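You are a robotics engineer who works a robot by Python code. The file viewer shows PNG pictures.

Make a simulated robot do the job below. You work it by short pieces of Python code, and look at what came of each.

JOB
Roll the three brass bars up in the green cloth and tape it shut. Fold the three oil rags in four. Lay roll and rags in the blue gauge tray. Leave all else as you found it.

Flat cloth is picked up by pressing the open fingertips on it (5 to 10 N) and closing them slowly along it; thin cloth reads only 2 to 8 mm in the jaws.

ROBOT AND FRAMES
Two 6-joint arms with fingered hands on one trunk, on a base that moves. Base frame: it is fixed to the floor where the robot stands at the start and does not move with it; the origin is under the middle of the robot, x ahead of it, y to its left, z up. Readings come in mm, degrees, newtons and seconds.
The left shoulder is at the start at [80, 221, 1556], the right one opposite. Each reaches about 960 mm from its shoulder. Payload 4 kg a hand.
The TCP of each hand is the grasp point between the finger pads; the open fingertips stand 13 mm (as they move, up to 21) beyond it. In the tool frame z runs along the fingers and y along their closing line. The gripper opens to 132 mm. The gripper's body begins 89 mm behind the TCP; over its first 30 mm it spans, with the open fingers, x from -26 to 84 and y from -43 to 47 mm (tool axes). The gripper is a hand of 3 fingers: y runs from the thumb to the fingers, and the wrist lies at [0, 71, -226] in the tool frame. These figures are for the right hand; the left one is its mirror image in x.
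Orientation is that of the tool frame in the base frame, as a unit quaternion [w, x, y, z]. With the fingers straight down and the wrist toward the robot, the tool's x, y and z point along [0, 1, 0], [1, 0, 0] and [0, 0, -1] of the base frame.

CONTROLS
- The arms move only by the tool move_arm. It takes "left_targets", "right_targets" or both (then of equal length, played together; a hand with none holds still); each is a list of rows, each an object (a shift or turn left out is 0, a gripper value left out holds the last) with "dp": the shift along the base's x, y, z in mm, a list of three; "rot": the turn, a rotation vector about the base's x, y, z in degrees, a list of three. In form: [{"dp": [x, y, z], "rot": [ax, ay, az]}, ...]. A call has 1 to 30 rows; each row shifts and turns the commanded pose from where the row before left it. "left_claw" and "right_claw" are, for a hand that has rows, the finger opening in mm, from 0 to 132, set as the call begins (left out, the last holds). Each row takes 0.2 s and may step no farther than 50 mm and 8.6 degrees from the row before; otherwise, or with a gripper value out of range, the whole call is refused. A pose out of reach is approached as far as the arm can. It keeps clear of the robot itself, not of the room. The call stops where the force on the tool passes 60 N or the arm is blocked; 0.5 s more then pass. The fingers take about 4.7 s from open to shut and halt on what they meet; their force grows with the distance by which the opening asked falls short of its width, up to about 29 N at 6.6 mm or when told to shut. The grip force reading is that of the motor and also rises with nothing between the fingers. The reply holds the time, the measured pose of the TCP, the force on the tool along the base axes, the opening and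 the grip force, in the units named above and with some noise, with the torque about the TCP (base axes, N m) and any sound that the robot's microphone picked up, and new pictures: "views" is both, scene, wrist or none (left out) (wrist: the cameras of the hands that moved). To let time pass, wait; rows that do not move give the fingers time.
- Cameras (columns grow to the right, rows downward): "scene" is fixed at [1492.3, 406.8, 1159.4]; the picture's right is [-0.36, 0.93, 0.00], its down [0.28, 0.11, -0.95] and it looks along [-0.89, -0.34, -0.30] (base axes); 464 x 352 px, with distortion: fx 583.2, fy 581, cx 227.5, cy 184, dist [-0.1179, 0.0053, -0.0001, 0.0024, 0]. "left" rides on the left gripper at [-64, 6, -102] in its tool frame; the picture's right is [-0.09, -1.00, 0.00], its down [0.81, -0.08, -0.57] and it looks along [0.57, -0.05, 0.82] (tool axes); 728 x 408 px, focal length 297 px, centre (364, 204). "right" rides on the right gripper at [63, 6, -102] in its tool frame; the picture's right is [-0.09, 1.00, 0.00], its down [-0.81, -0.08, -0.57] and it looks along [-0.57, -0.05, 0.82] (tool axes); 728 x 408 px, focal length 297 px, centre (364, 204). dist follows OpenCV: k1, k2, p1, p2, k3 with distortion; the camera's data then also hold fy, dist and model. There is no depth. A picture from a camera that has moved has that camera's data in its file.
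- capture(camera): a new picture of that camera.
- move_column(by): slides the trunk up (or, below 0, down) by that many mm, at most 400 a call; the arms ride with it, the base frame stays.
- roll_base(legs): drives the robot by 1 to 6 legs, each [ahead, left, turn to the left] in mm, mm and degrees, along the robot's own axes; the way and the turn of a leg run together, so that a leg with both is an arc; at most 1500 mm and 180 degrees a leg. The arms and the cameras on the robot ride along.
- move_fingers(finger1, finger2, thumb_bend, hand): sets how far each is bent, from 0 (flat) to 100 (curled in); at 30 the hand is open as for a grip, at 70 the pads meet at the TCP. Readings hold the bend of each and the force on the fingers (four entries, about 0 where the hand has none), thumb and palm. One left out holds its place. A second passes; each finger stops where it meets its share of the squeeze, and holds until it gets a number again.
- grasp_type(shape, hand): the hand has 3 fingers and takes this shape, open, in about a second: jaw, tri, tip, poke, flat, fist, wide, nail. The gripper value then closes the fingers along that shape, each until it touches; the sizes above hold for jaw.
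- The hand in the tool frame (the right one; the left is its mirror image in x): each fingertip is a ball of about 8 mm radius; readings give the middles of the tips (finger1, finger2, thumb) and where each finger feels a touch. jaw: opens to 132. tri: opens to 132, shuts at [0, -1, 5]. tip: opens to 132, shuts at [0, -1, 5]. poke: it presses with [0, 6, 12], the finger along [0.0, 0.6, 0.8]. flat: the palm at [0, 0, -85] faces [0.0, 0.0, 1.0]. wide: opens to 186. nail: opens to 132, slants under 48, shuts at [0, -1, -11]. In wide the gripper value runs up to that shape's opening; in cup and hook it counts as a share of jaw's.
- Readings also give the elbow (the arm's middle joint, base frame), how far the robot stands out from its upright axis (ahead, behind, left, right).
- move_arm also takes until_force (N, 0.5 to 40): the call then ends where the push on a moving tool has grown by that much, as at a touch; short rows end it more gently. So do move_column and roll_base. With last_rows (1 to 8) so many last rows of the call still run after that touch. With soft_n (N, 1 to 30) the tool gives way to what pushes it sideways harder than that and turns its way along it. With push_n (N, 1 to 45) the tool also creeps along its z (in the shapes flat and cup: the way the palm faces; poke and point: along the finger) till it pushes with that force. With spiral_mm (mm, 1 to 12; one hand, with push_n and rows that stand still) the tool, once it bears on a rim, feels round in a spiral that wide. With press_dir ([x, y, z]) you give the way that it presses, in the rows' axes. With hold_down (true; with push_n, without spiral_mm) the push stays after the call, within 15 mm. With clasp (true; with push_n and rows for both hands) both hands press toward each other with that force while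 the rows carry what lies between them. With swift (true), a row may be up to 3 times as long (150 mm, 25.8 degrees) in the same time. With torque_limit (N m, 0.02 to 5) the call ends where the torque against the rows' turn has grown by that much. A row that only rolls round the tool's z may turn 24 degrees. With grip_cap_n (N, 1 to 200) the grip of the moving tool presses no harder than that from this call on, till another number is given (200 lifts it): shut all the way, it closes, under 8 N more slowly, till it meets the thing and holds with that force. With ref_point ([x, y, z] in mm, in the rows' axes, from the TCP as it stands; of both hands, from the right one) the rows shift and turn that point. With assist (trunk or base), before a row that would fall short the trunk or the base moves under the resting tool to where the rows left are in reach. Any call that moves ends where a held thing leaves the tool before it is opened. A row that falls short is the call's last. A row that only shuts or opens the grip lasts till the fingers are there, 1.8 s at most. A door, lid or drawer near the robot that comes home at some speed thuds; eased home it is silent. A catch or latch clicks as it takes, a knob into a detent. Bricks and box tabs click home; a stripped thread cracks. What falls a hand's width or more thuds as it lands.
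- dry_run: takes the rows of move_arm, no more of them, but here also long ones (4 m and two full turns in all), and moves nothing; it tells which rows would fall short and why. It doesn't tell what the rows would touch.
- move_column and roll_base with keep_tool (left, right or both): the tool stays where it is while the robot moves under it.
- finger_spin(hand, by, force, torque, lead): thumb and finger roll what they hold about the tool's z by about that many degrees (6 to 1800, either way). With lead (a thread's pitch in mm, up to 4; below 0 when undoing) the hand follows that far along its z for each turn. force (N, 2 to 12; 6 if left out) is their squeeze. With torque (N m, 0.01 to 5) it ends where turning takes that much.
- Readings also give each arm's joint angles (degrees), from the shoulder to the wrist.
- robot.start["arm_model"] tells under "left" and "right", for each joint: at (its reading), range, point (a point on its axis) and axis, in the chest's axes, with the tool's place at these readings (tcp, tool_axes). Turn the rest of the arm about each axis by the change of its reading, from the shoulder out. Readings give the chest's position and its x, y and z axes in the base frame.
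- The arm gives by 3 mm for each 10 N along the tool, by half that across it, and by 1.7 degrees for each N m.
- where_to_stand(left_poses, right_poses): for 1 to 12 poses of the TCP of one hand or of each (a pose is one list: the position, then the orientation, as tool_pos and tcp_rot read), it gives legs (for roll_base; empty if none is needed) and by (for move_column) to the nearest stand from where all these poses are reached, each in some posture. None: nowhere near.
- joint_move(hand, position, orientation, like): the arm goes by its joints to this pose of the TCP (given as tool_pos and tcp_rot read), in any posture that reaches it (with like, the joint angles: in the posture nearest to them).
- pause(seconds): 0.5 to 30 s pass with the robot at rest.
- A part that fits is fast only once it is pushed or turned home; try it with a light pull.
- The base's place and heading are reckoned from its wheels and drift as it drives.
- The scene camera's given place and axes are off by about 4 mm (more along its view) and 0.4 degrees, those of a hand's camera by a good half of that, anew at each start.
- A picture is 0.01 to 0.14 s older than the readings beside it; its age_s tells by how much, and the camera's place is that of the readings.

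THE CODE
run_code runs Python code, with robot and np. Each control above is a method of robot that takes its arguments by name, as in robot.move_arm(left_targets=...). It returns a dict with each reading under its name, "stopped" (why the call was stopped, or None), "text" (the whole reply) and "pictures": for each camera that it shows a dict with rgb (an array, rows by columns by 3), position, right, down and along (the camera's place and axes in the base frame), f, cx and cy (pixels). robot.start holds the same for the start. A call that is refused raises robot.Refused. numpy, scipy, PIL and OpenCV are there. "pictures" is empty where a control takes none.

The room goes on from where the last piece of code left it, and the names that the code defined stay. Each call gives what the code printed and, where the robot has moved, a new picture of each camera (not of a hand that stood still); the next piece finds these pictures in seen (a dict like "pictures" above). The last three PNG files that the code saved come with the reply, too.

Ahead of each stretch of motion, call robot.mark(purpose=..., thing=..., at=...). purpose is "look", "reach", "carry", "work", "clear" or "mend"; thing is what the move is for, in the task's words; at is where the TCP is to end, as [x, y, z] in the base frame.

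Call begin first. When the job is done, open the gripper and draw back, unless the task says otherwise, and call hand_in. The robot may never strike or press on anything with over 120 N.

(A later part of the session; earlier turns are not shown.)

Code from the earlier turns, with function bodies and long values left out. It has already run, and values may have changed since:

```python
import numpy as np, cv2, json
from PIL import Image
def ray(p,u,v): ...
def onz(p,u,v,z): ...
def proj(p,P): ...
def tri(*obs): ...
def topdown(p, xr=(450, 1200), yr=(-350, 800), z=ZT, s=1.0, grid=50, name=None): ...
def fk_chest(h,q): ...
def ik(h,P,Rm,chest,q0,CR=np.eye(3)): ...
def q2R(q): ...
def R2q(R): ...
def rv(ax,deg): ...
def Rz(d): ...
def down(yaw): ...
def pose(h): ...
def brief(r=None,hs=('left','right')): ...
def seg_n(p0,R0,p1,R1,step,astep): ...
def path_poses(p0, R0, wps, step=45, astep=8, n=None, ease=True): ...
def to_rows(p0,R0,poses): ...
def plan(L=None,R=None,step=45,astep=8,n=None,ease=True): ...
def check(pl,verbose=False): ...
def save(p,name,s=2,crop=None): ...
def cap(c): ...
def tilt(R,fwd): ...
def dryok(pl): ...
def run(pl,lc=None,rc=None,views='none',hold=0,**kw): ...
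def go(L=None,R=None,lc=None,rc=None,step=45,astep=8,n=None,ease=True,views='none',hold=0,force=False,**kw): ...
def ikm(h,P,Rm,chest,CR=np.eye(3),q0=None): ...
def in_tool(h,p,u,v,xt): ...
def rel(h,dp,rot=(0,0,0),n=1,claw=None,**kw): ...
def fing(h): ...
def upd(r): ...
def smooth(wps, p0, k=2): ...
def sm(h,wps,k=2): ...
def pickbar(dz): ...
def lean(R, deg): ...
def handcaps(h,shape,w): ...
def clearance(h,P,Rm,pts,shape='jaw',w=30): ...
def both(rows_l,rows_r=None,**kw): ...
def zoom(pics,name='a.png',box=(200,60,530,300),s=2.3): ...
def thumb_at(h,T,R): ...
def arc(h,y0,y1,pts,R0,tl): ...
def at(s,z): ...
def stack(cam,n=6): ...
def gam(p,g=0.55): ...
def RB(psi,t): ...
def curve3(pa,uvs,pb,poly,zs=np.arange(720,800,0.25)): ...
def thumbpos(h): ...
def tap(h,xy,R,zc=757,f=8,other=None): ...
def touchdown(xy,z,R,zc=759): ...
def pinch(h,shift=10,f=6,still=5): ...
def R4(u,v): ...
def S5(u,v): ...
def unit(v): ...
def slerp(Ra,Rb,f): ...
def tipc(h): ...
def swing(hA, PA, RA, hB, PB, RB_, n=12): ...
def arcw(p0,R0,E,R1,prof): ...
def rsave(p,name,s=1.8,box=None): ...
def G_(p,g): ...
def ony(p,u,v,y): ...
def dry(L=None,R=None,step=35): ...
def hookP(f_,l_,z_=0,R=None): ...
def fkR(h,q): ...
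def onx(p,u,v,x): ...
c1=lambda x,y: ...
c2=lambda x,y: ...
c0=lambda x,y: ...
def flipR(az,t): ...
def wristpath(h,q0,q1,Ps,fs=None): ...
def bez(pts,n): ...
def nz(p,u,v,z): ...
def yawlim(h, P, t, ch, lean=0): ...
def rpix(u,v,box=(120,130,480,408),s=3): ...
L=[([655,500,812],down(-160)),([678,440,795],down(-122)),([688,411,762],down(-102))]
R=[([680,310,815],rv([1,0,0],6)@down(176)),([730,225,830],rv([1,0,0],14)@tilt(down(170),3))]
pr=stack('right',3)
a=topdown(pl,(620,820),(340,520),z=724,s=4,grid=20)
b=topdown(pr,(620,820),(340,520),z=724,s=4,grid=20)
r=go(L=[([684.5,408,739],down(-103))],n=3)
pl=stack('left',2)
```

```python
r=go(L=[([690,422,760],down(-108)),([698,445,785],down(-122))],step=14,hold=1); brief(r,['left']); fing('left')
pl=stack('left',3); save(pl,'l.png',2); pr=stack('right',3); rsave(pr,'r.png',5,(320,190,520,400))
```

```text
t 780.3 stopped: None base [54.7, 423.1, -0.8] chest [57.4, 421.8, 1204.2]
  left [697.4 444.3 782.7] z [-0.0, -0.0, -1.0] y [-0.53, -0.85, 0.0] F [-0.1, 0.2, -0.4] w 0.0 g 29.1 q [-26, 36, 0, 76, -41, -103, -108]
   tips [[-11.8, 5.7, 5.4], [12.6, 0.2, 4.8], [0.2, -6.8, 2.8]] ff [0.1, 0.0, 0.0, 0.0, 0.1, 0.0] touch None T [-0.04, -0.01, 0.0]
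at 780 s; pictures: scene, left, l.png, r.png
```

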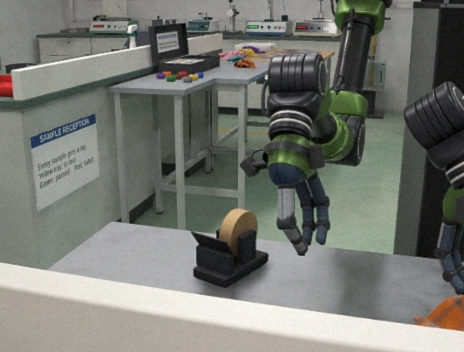

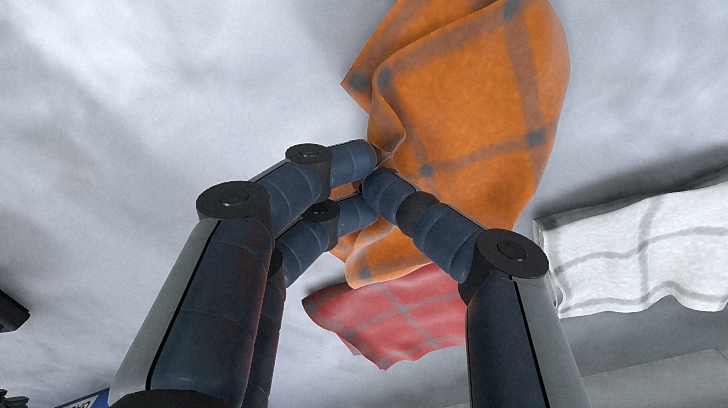

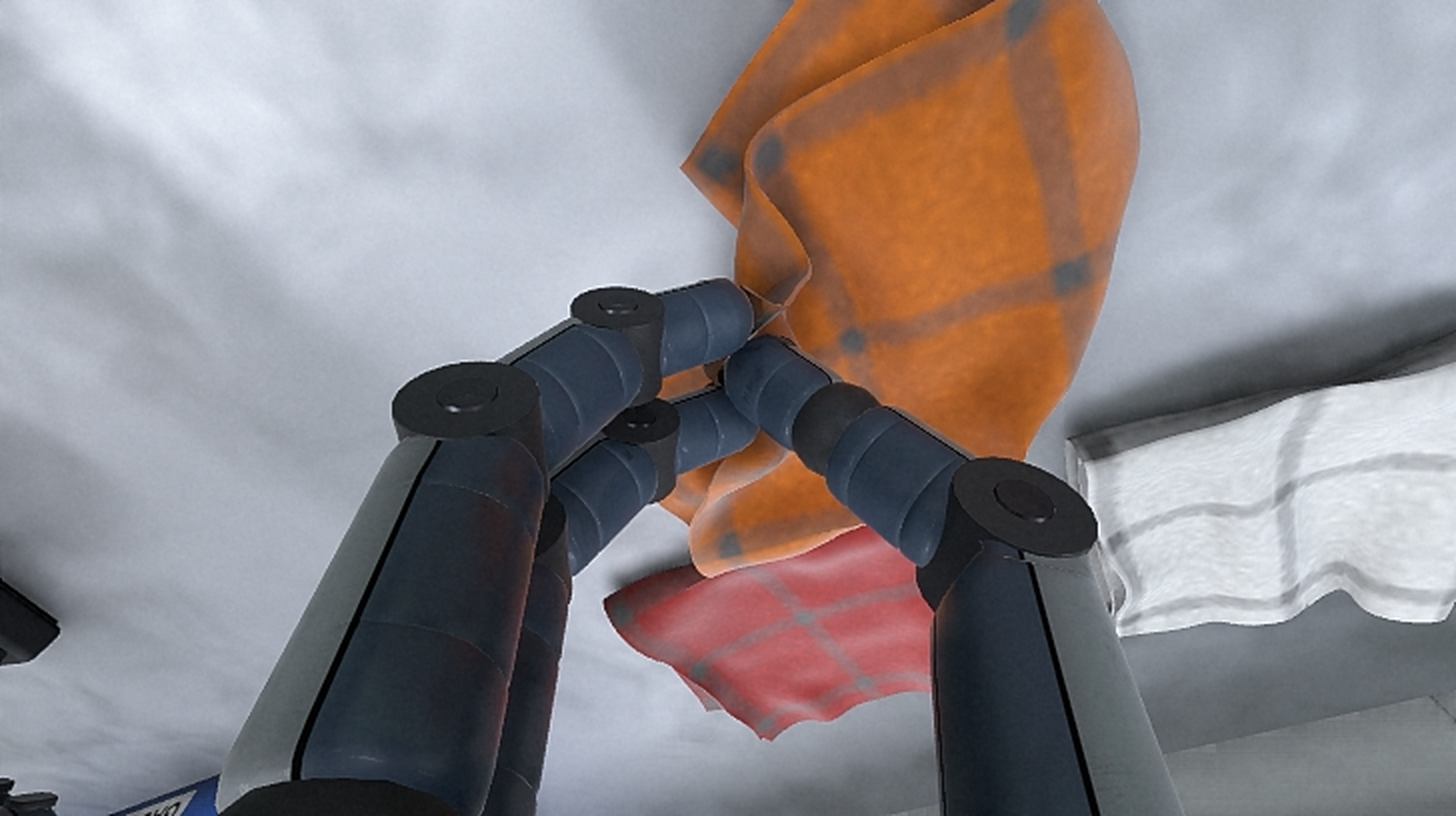

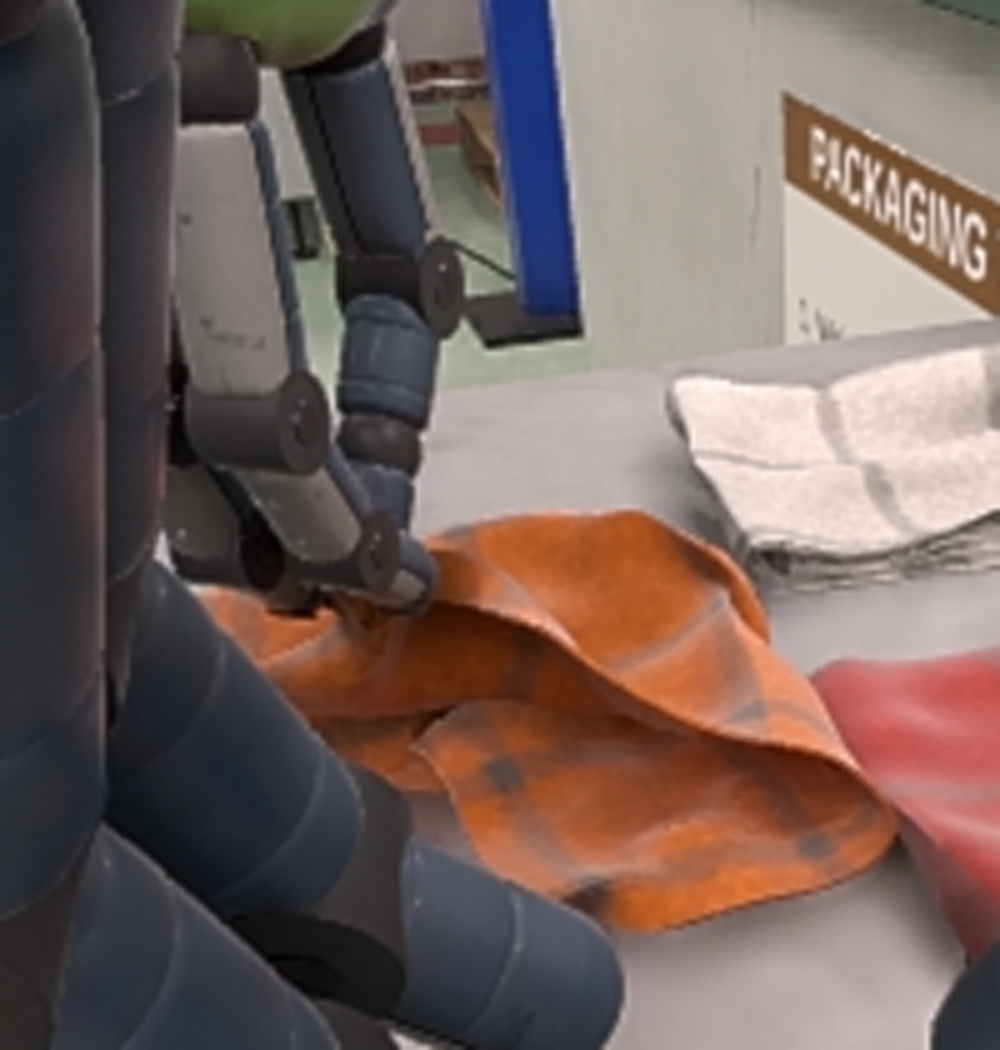

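```python
L=[([705,490,810],down(-145)),([712,545,822],down(-172))]
R=[([730,290,815],rv([1,0,0],8)@tilt(down(174),2)),([722,372,785],down(180))]
print(dry(L,R))
r=go(L=L,R=R,step=14,hold=2); brief(r); fing('left')
pl=stack('left',3); pr=stack('right',3); save(pr,'r.png',2); save(pl,'l.png',2)
a=topdown(pl,(620,820),(340,520),z=724,s=4,grid=20); b=topdown(pr,(620,820),(340,520),z=724,s=4,grid=20)
Image.fromarray(np.hstack([a,b])).save('td.png')
```

```text
(8, [])
  >> ['left_mean force: [0.66, 0.16, -0.38]', 'right_mean force: [0.06, -0.23, 0.96]']
t 783.3 stopped: None base [54.7, 423.1, -0.8] chest [57.2, 422.9, 1204.2]
  left [712.1 545.4 821.8] z [0.0, 0.0, -1.0] y [-0.99, -0.14, -0.0] F [0.5, 0.1, -0.3] w 0.0 g 29.1 q [-12, 28, 0, 96, -13, -85, -164]
  right [721.6 373.4 785.2] z [-0.0, 0.0, -1.0] y [-1.0, 0.0, 0.0] F [0.1, -0.3, 0.9] w 26.1 g 0.0 q [-19, 30, 0, 86, -12, -78, -163]
   tips [[-11.8, 5.7, 5.4], [12.6, 0.2, 4.8], [0.2, -6.8, 2.8]] ff [0.1, 0.0, 0.0, 0.1, 0.0, 0.1] touch None T [-0.01, 0.08, 0.0]
at 783 s; pictures: scene, right, left, r.png, l.png, td.png
```

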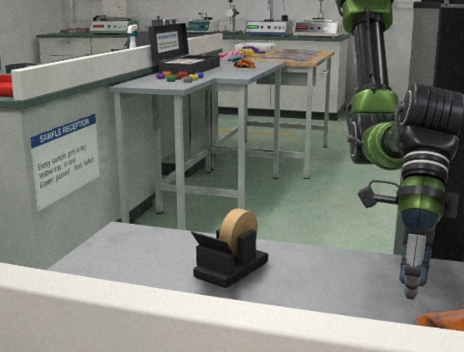

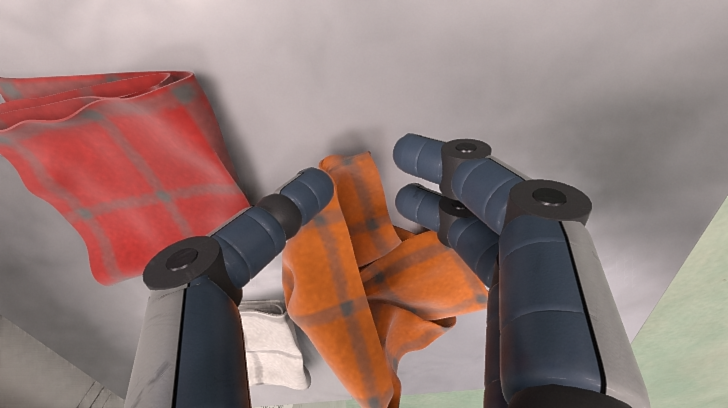

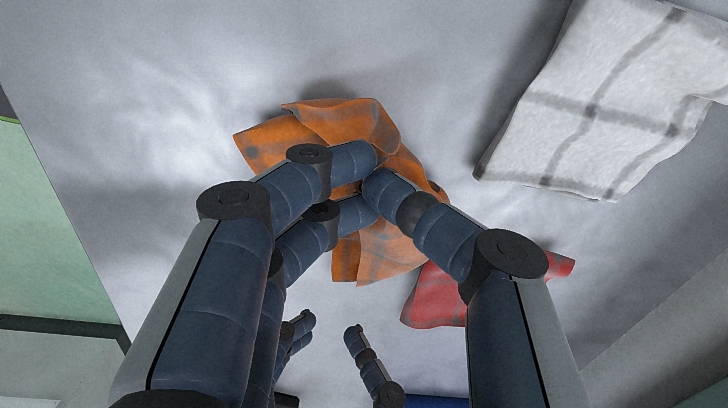

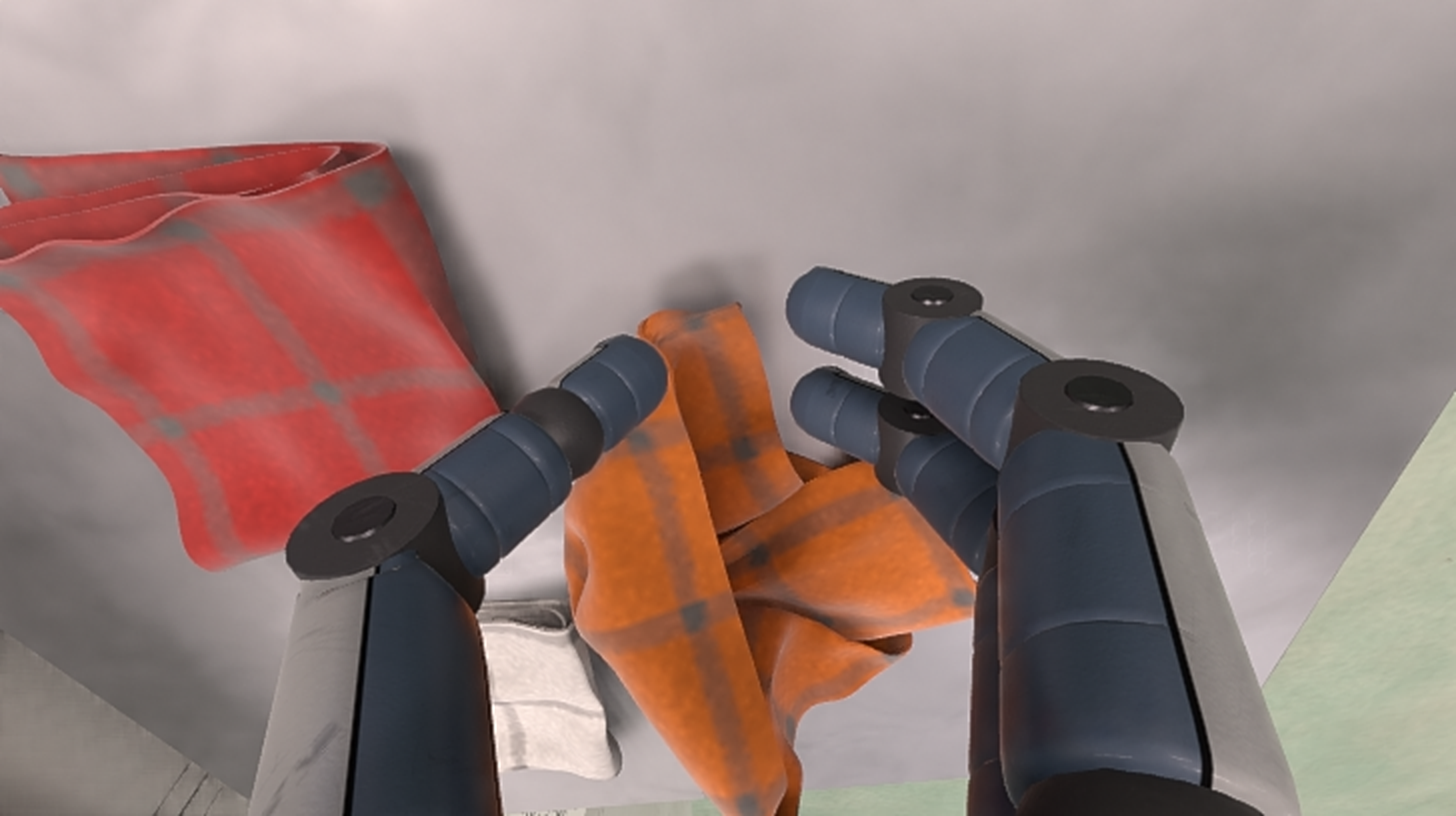

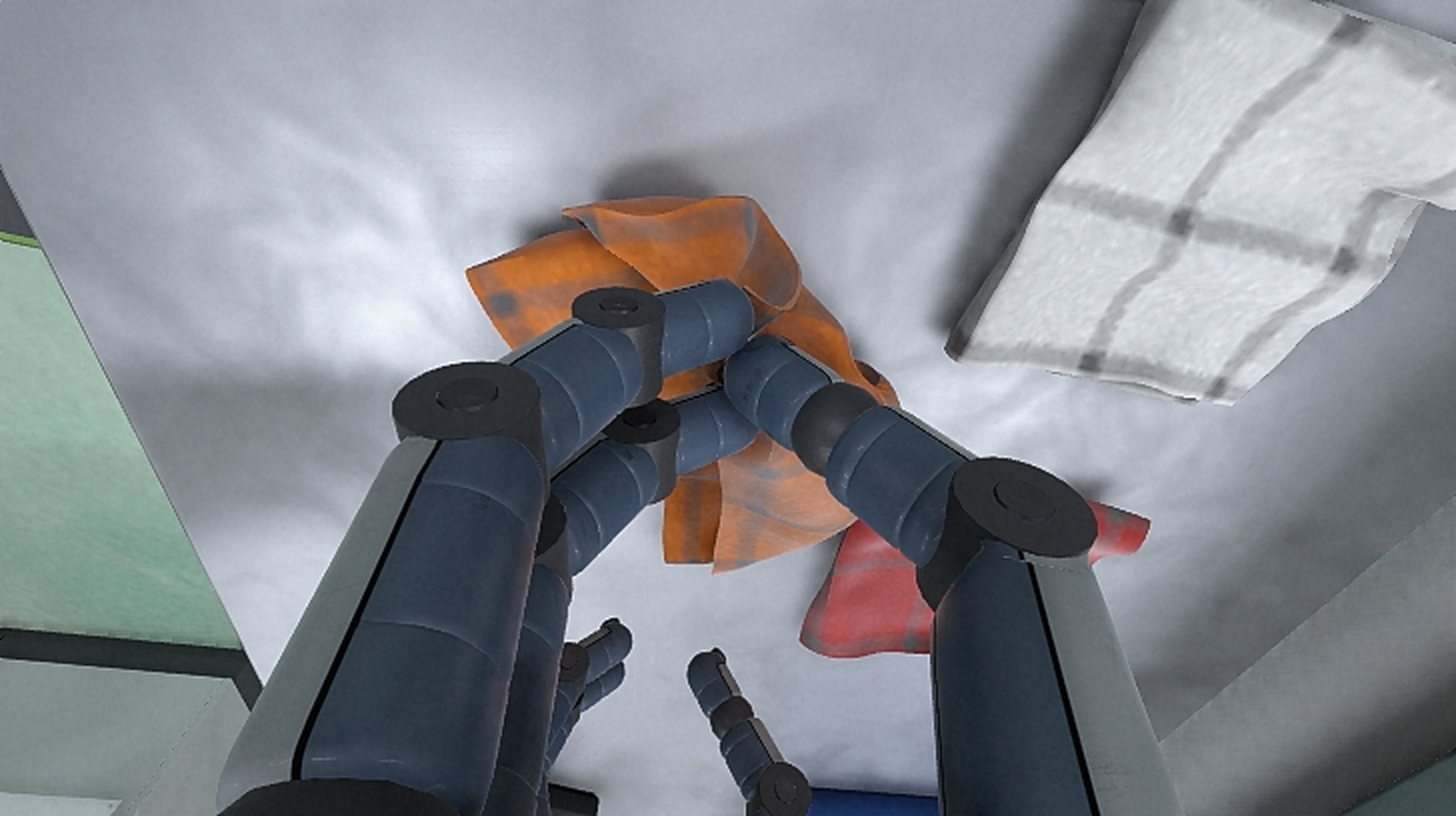

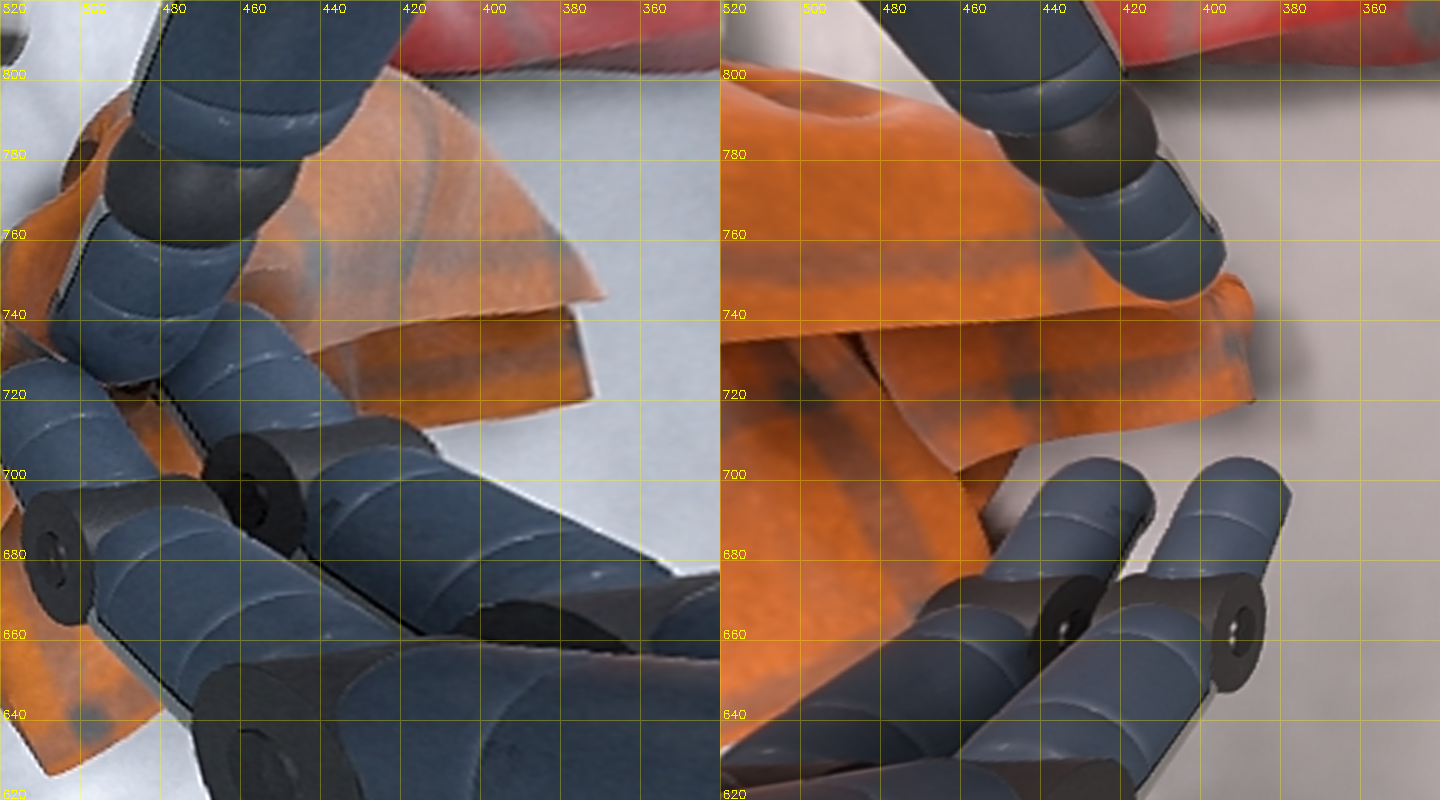

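```python
r=go(L=[([706,548,860],down(-172)),([700,556,895],down(-172))],step=14,hold=2); brief(r,['left'])
pl=stack('left',3); pr=stack('right',3); save(pr,'r.png',2); save(pl,'l.png',2)
```

```text
>> ['left_mean force: [0.14, 0.51, -0.43]', 'right_mean force: [-0.02, -0.43, 0.94]']
t 785.4 stopped: None base [54.7, 423.1, -0.8] chest [57.3, 422.9, 1204.2]
  left [699.4 556.7 895. ] z [0.0, 0.0, -1.0] y [-0.99, -0.14, -0.0] F [0.5, 0.4, -0.4] w 0.0 g 28.8 q [-11, 32, 0, 103, -12, -96, -167]
at 786 s; pictures: scene, left, r.png, l.png
```

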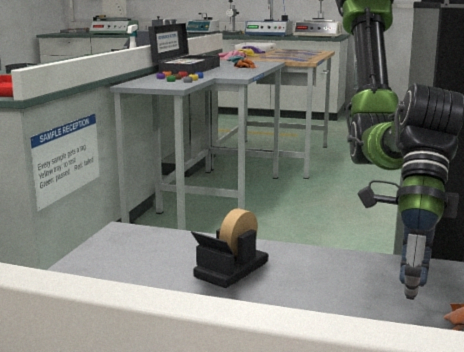

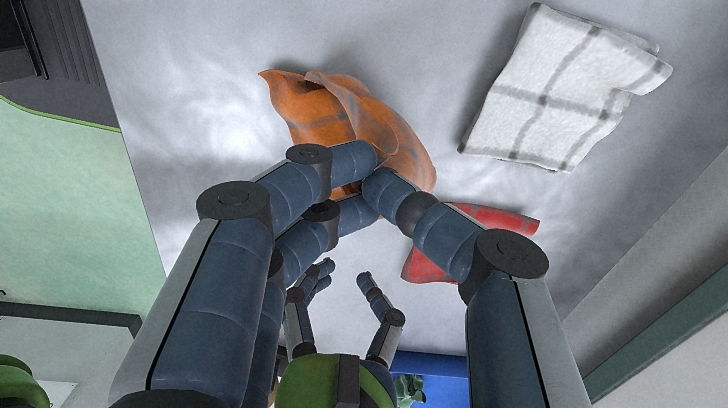

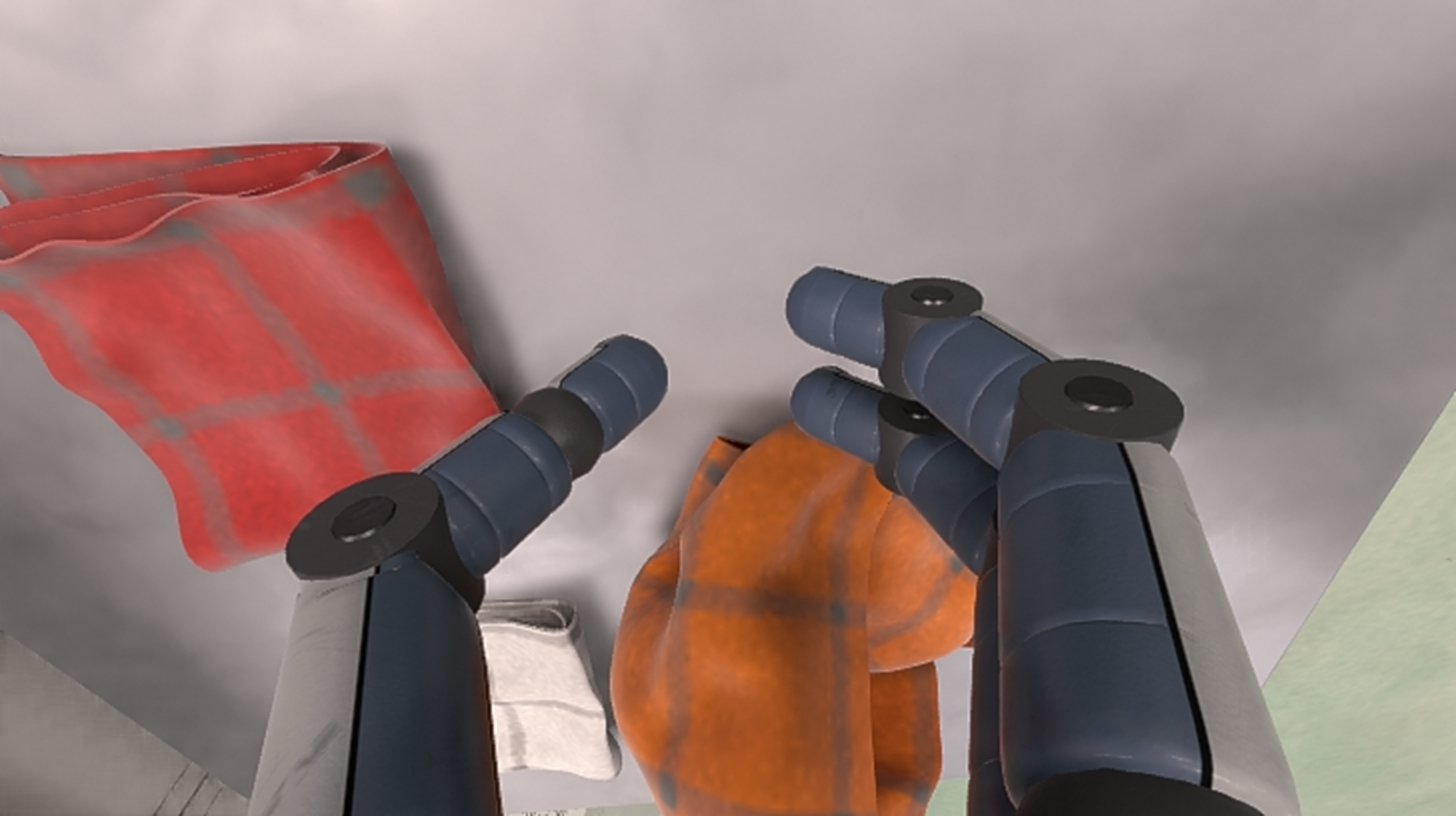

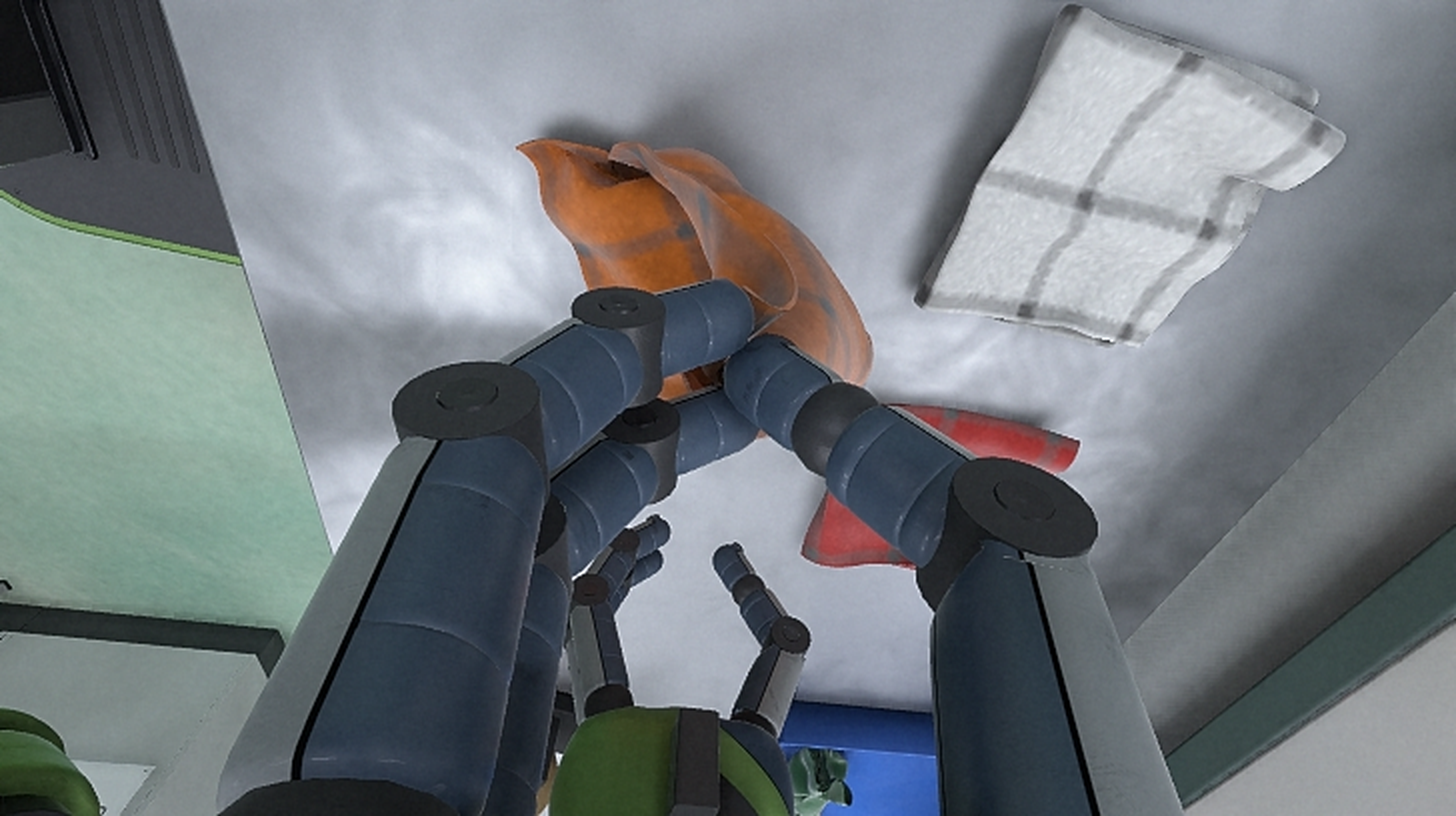

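```python
r=go(R=[([684,395,778],down(182))],rc=56,n=4,hold=1); brief(r,['right'])
pr=stack('right',3); save(pr,'r.png',2)
topdown(pr,(600,800),(370,550),z=726,s=4,grid=20,name='td.png');
```

```text
t 787.0 stopped: None base [54.7, 423.1, -0.8] chest [57.2, 422.9, 1204.2]
  right [683.6 395.2 778.4] z [-0.0, -0.0, -1.0] y [-1.0, -0.03, 0.0] F [0.2, 0.2, 0.9] w 55.4 g 0.0 q [-22, 25, 0, 92, -13, -79, -162]
at 787 s; pictures: scene, right, r.png, td.png
```

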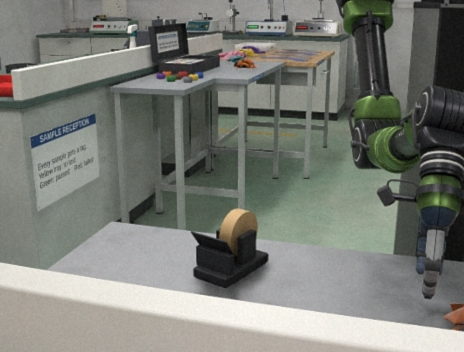

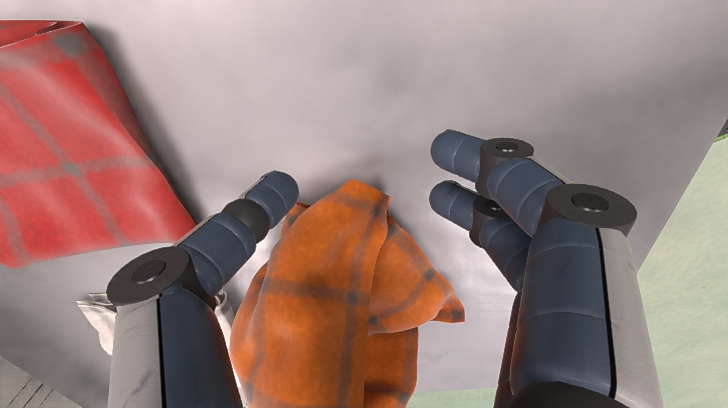

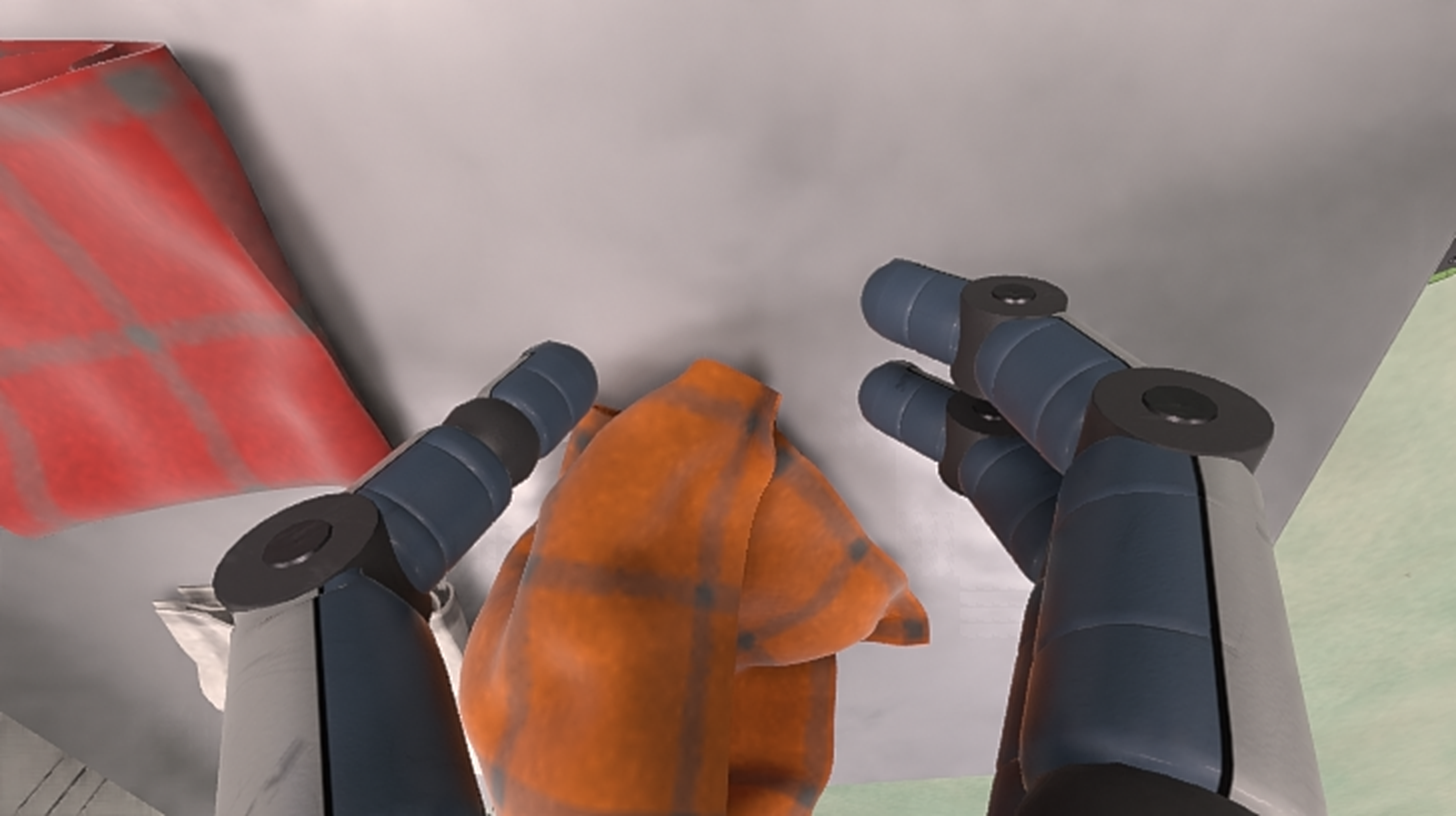

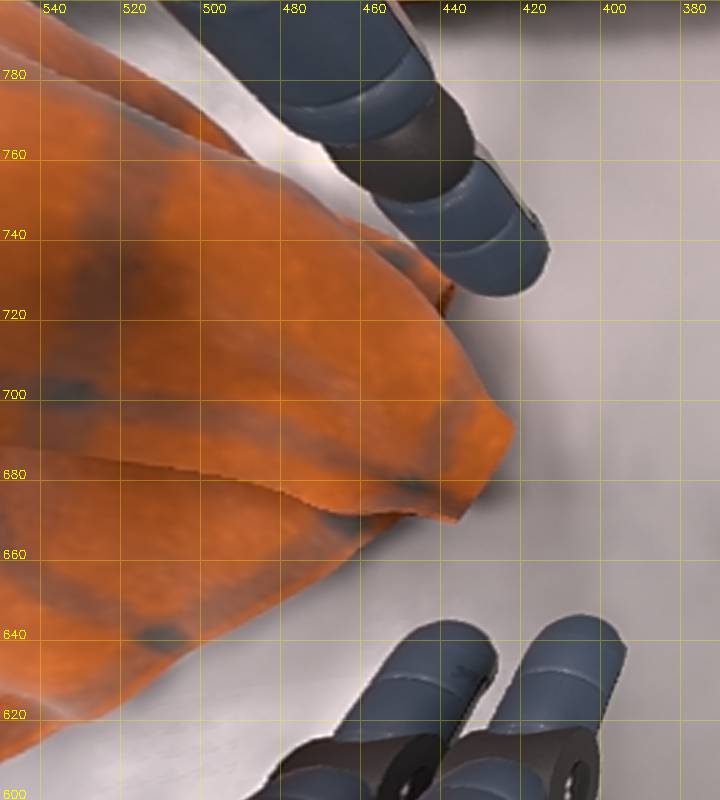

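```python
RL=rv([1,0,0],-7)@down(-174)
r=go(L=[([697,538,862],RL)],R=[([676,385,775],down(182))],n=5,hold=2); brief(r)
pr=stack('right',3); save(pr,'r.png',2); ps=stack('scene',6); save(ps,'s.png',8,crop=(384,260,464,345))
topdown(pr,(600,800),(370,550),z=724,s=4,grid=20,name='td.png');
```

```text
>> ['left_mean force: [0.16, 0.14, -0.16]', 'right_mean force: [-0.07, 0.6, 0.96]']
t 788.4 stopped: None base [54.7, 423.1, -0.8] chest [57.1, 423.0, 1204.2]
  left [697.2 537.9 862.3] z [-0.0, -0.13, -0.99] y [-0.99, -0.1, 0.01] F [-0.3, 0.7, 0.0] w 0.0 g 29.4 q [-9, 28, 0, 103, -4, -91, -163]
  right [676.6 384.6 775.3] z [-0.0, -0.0, -1.0] y [-1.0, -0.03, 0.0] F [0.1, 0.9, 1.0] w 55.4 g 0.0 q [-22, 24, 0, 94, -12, -80, -163]
at 789 s; pictures: scene, right, left, r.png, s.png, td.png
```

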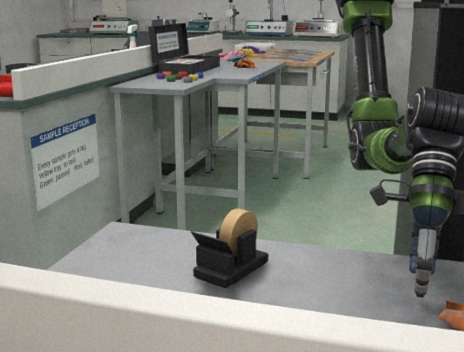

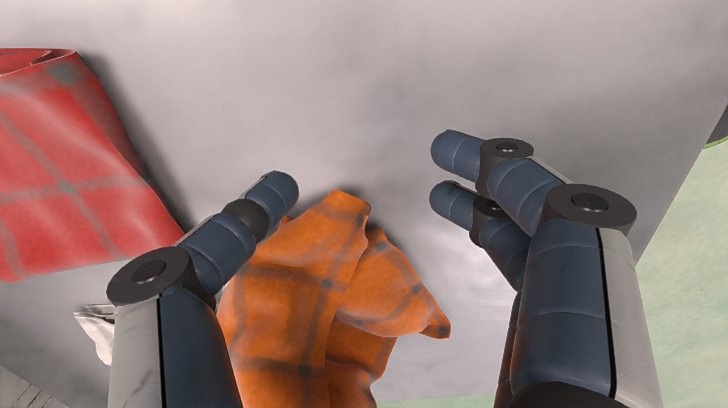

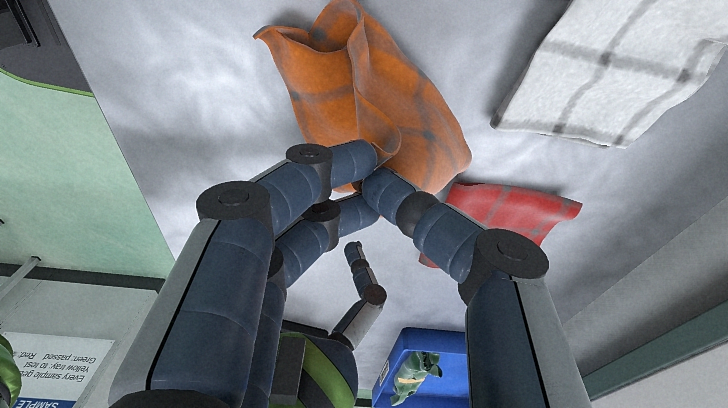

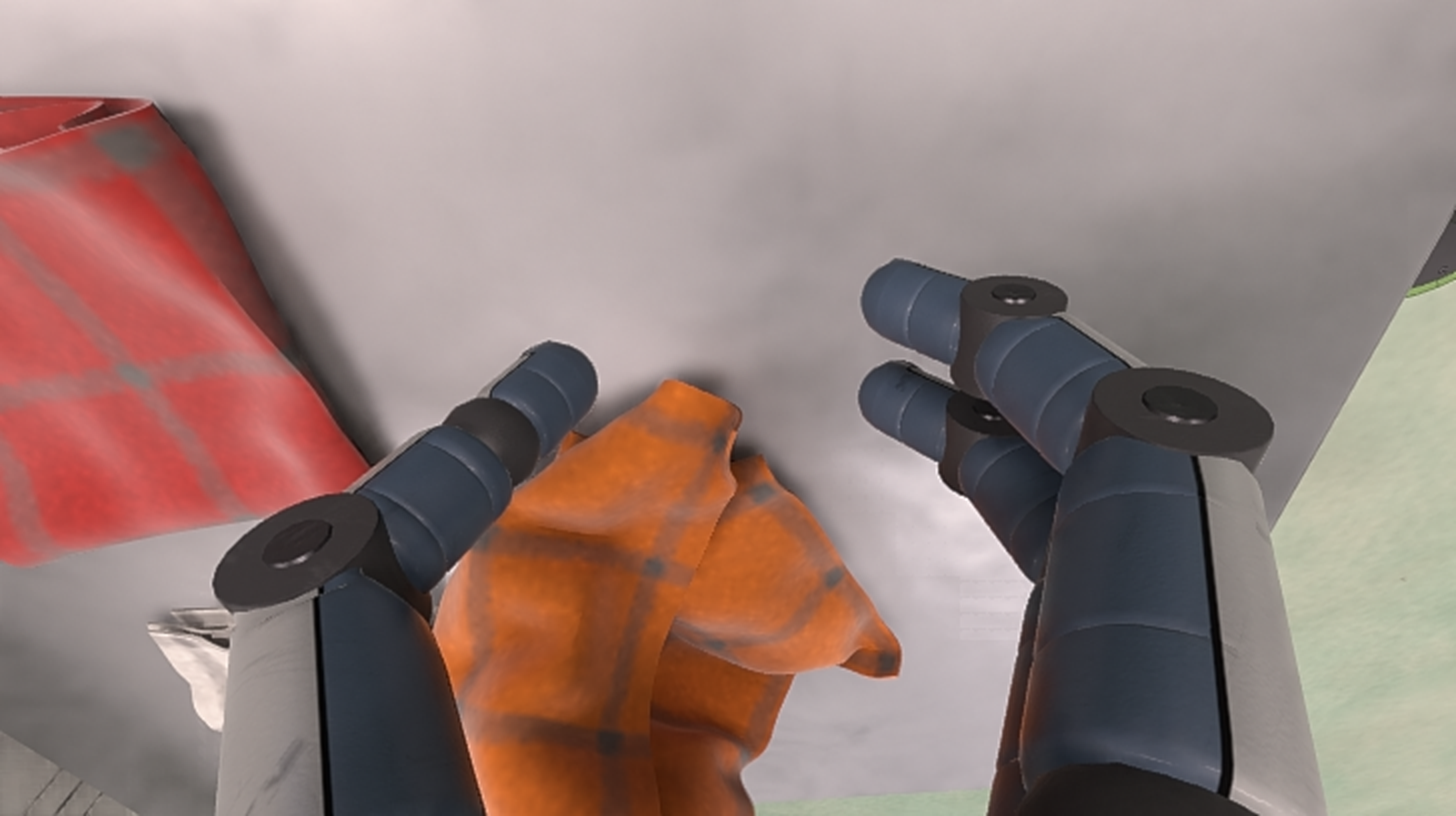

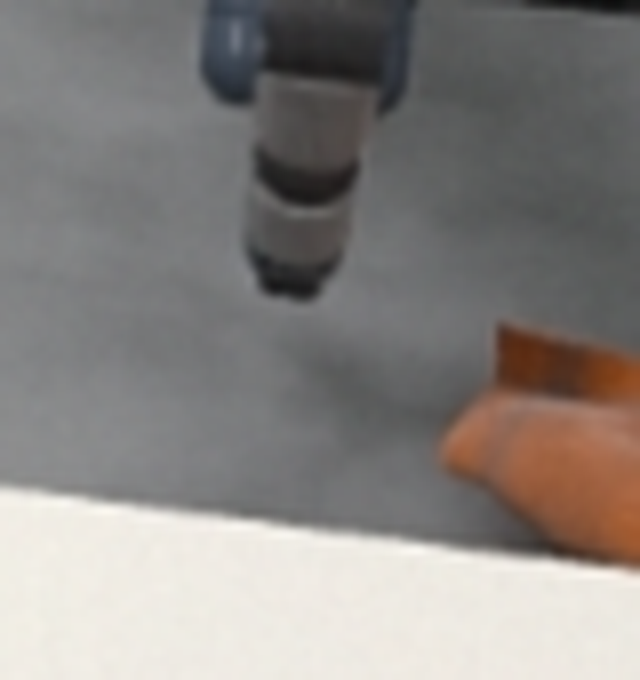

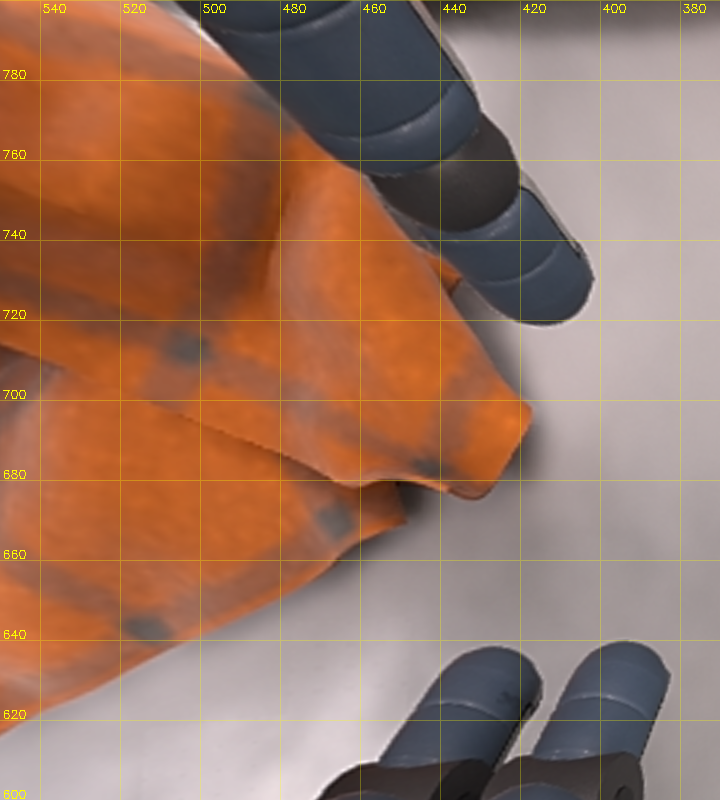

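```python
r=go(L=[([698,556,862],rv([1,0,0],-9)@down(-174))],R=[([682,420,766],down(189)),([684,429,741],down(191))],rc=26,n=6,hold=1); brief(r)
pr=stack('right',2); save(pr,'r0.png',2)
```

```text
t 790.5 stopped: None base [54.7, 423.1, -0.8] chest [57.1, 423.2, 1204.2]
  left [697.8 556.3 861.7] z [-0.0, -0.15, -0.99] y [-0.99, -0.1, 0.02] F [0.2, -0.2, -0.2] w 0.0 g 28.6 q [-6, 28, 0, 103, -2, -91, -164]
  right [684.1 429.  740.9] z [0.01, -0.0, -1.0] y [-0.98, -0.19, -0.01] F [-0.2, -0.5, 1.4] w 25.4 g 0.1 q [-25, 25, 0, 86, -9, -72, -167]
at 791 s; pictures: scene, right, left, r0.png
```

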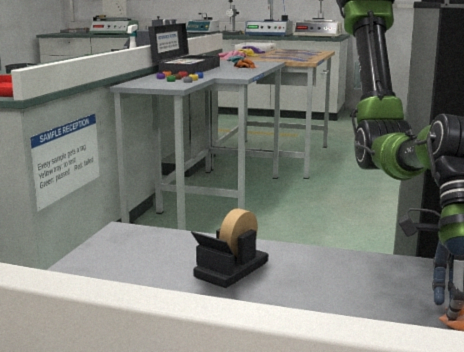

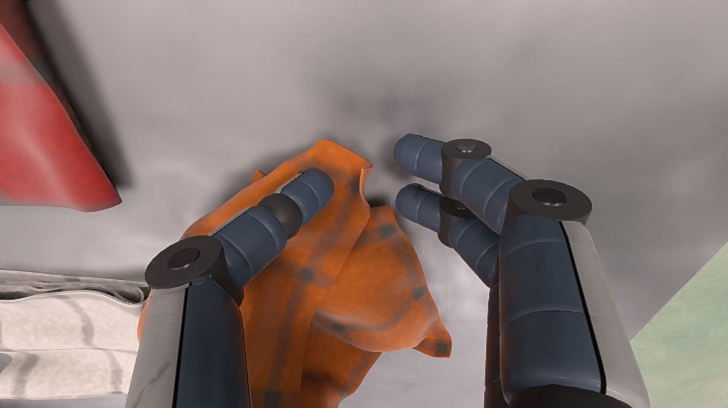

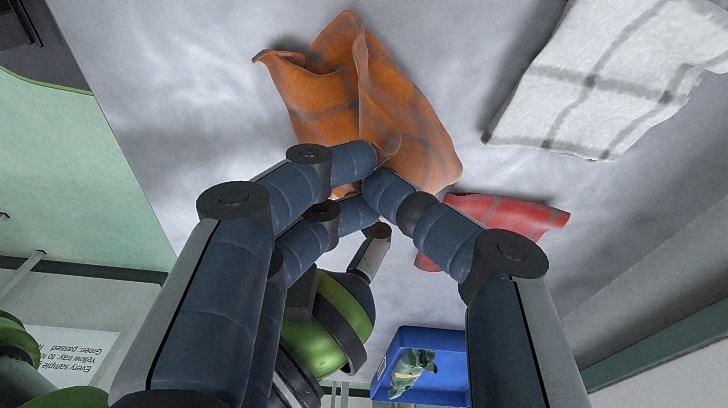

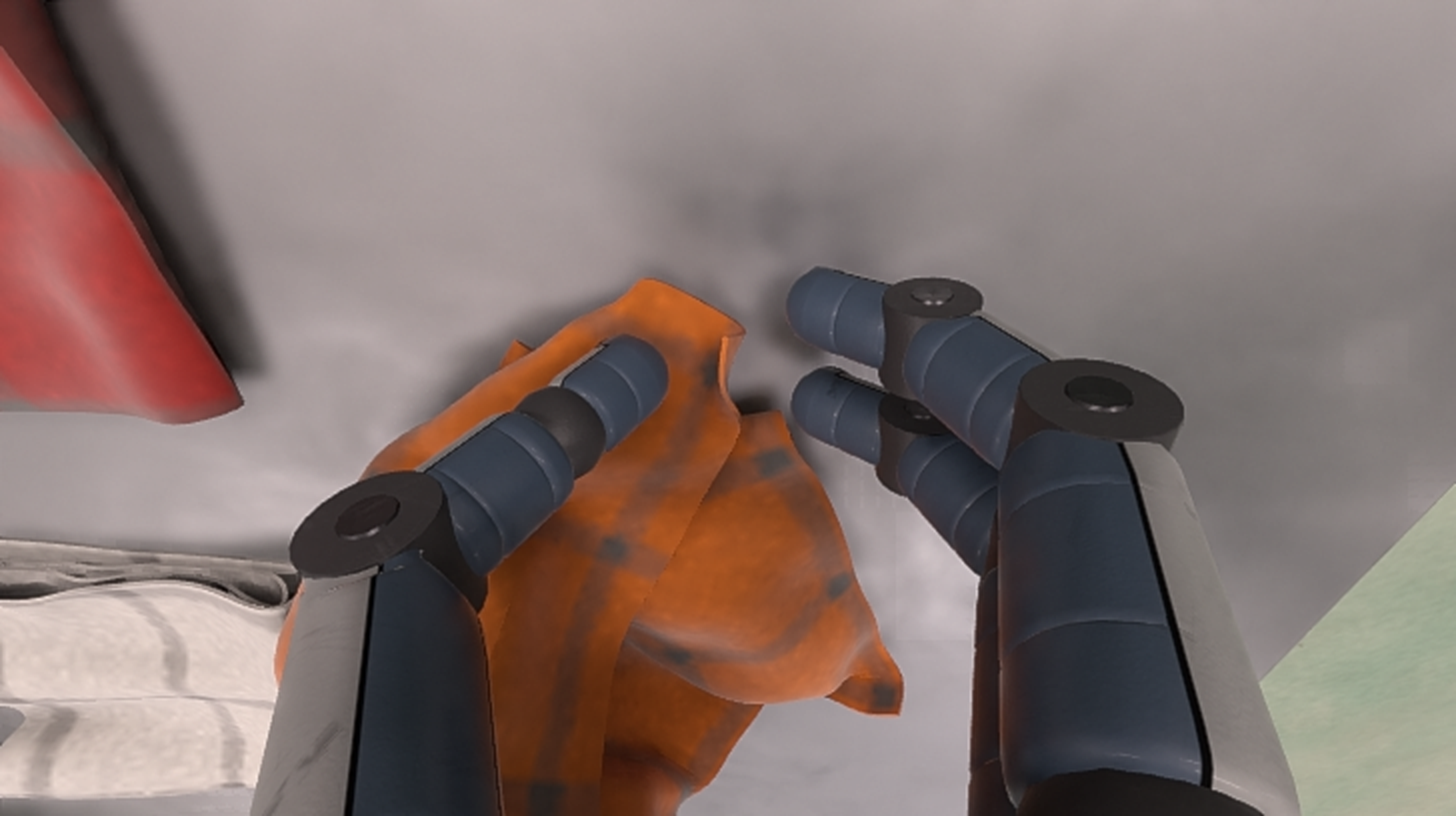

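```python
pinch('right',shift=5,f=7,still=5)
pr=stack('right',2); save(pr,'r0.png',2)
```

```text
pressed [683.9 428.9 736.1] [-0.4, 0.2, 4.3]
t 793.8 stopped: None base [54.7, 423.1, -0.8] chest [56.6, 423.1, 1204.2]
  right [688.3 429.9 734.7] z [0.0, -0.0, -1.0] y [-0.98, -0.19, -0.0] F [-0.3, 0.1, 5.2] w 0.0 g 28.8 q [-24, 25, 0, 84, -9, -70, -167]
   tips [[11.7, -2.9, 4.4], [-11.7, 2.2, 4.6], [0.5, -2.3, 2.1]] ff [0.1, 0.1, 0.0, 0.0, 0.0, 0.0] touch None T [-0.01, 0.0, -0.01]
at 794 s; pictures: scene, right, r0.png
```

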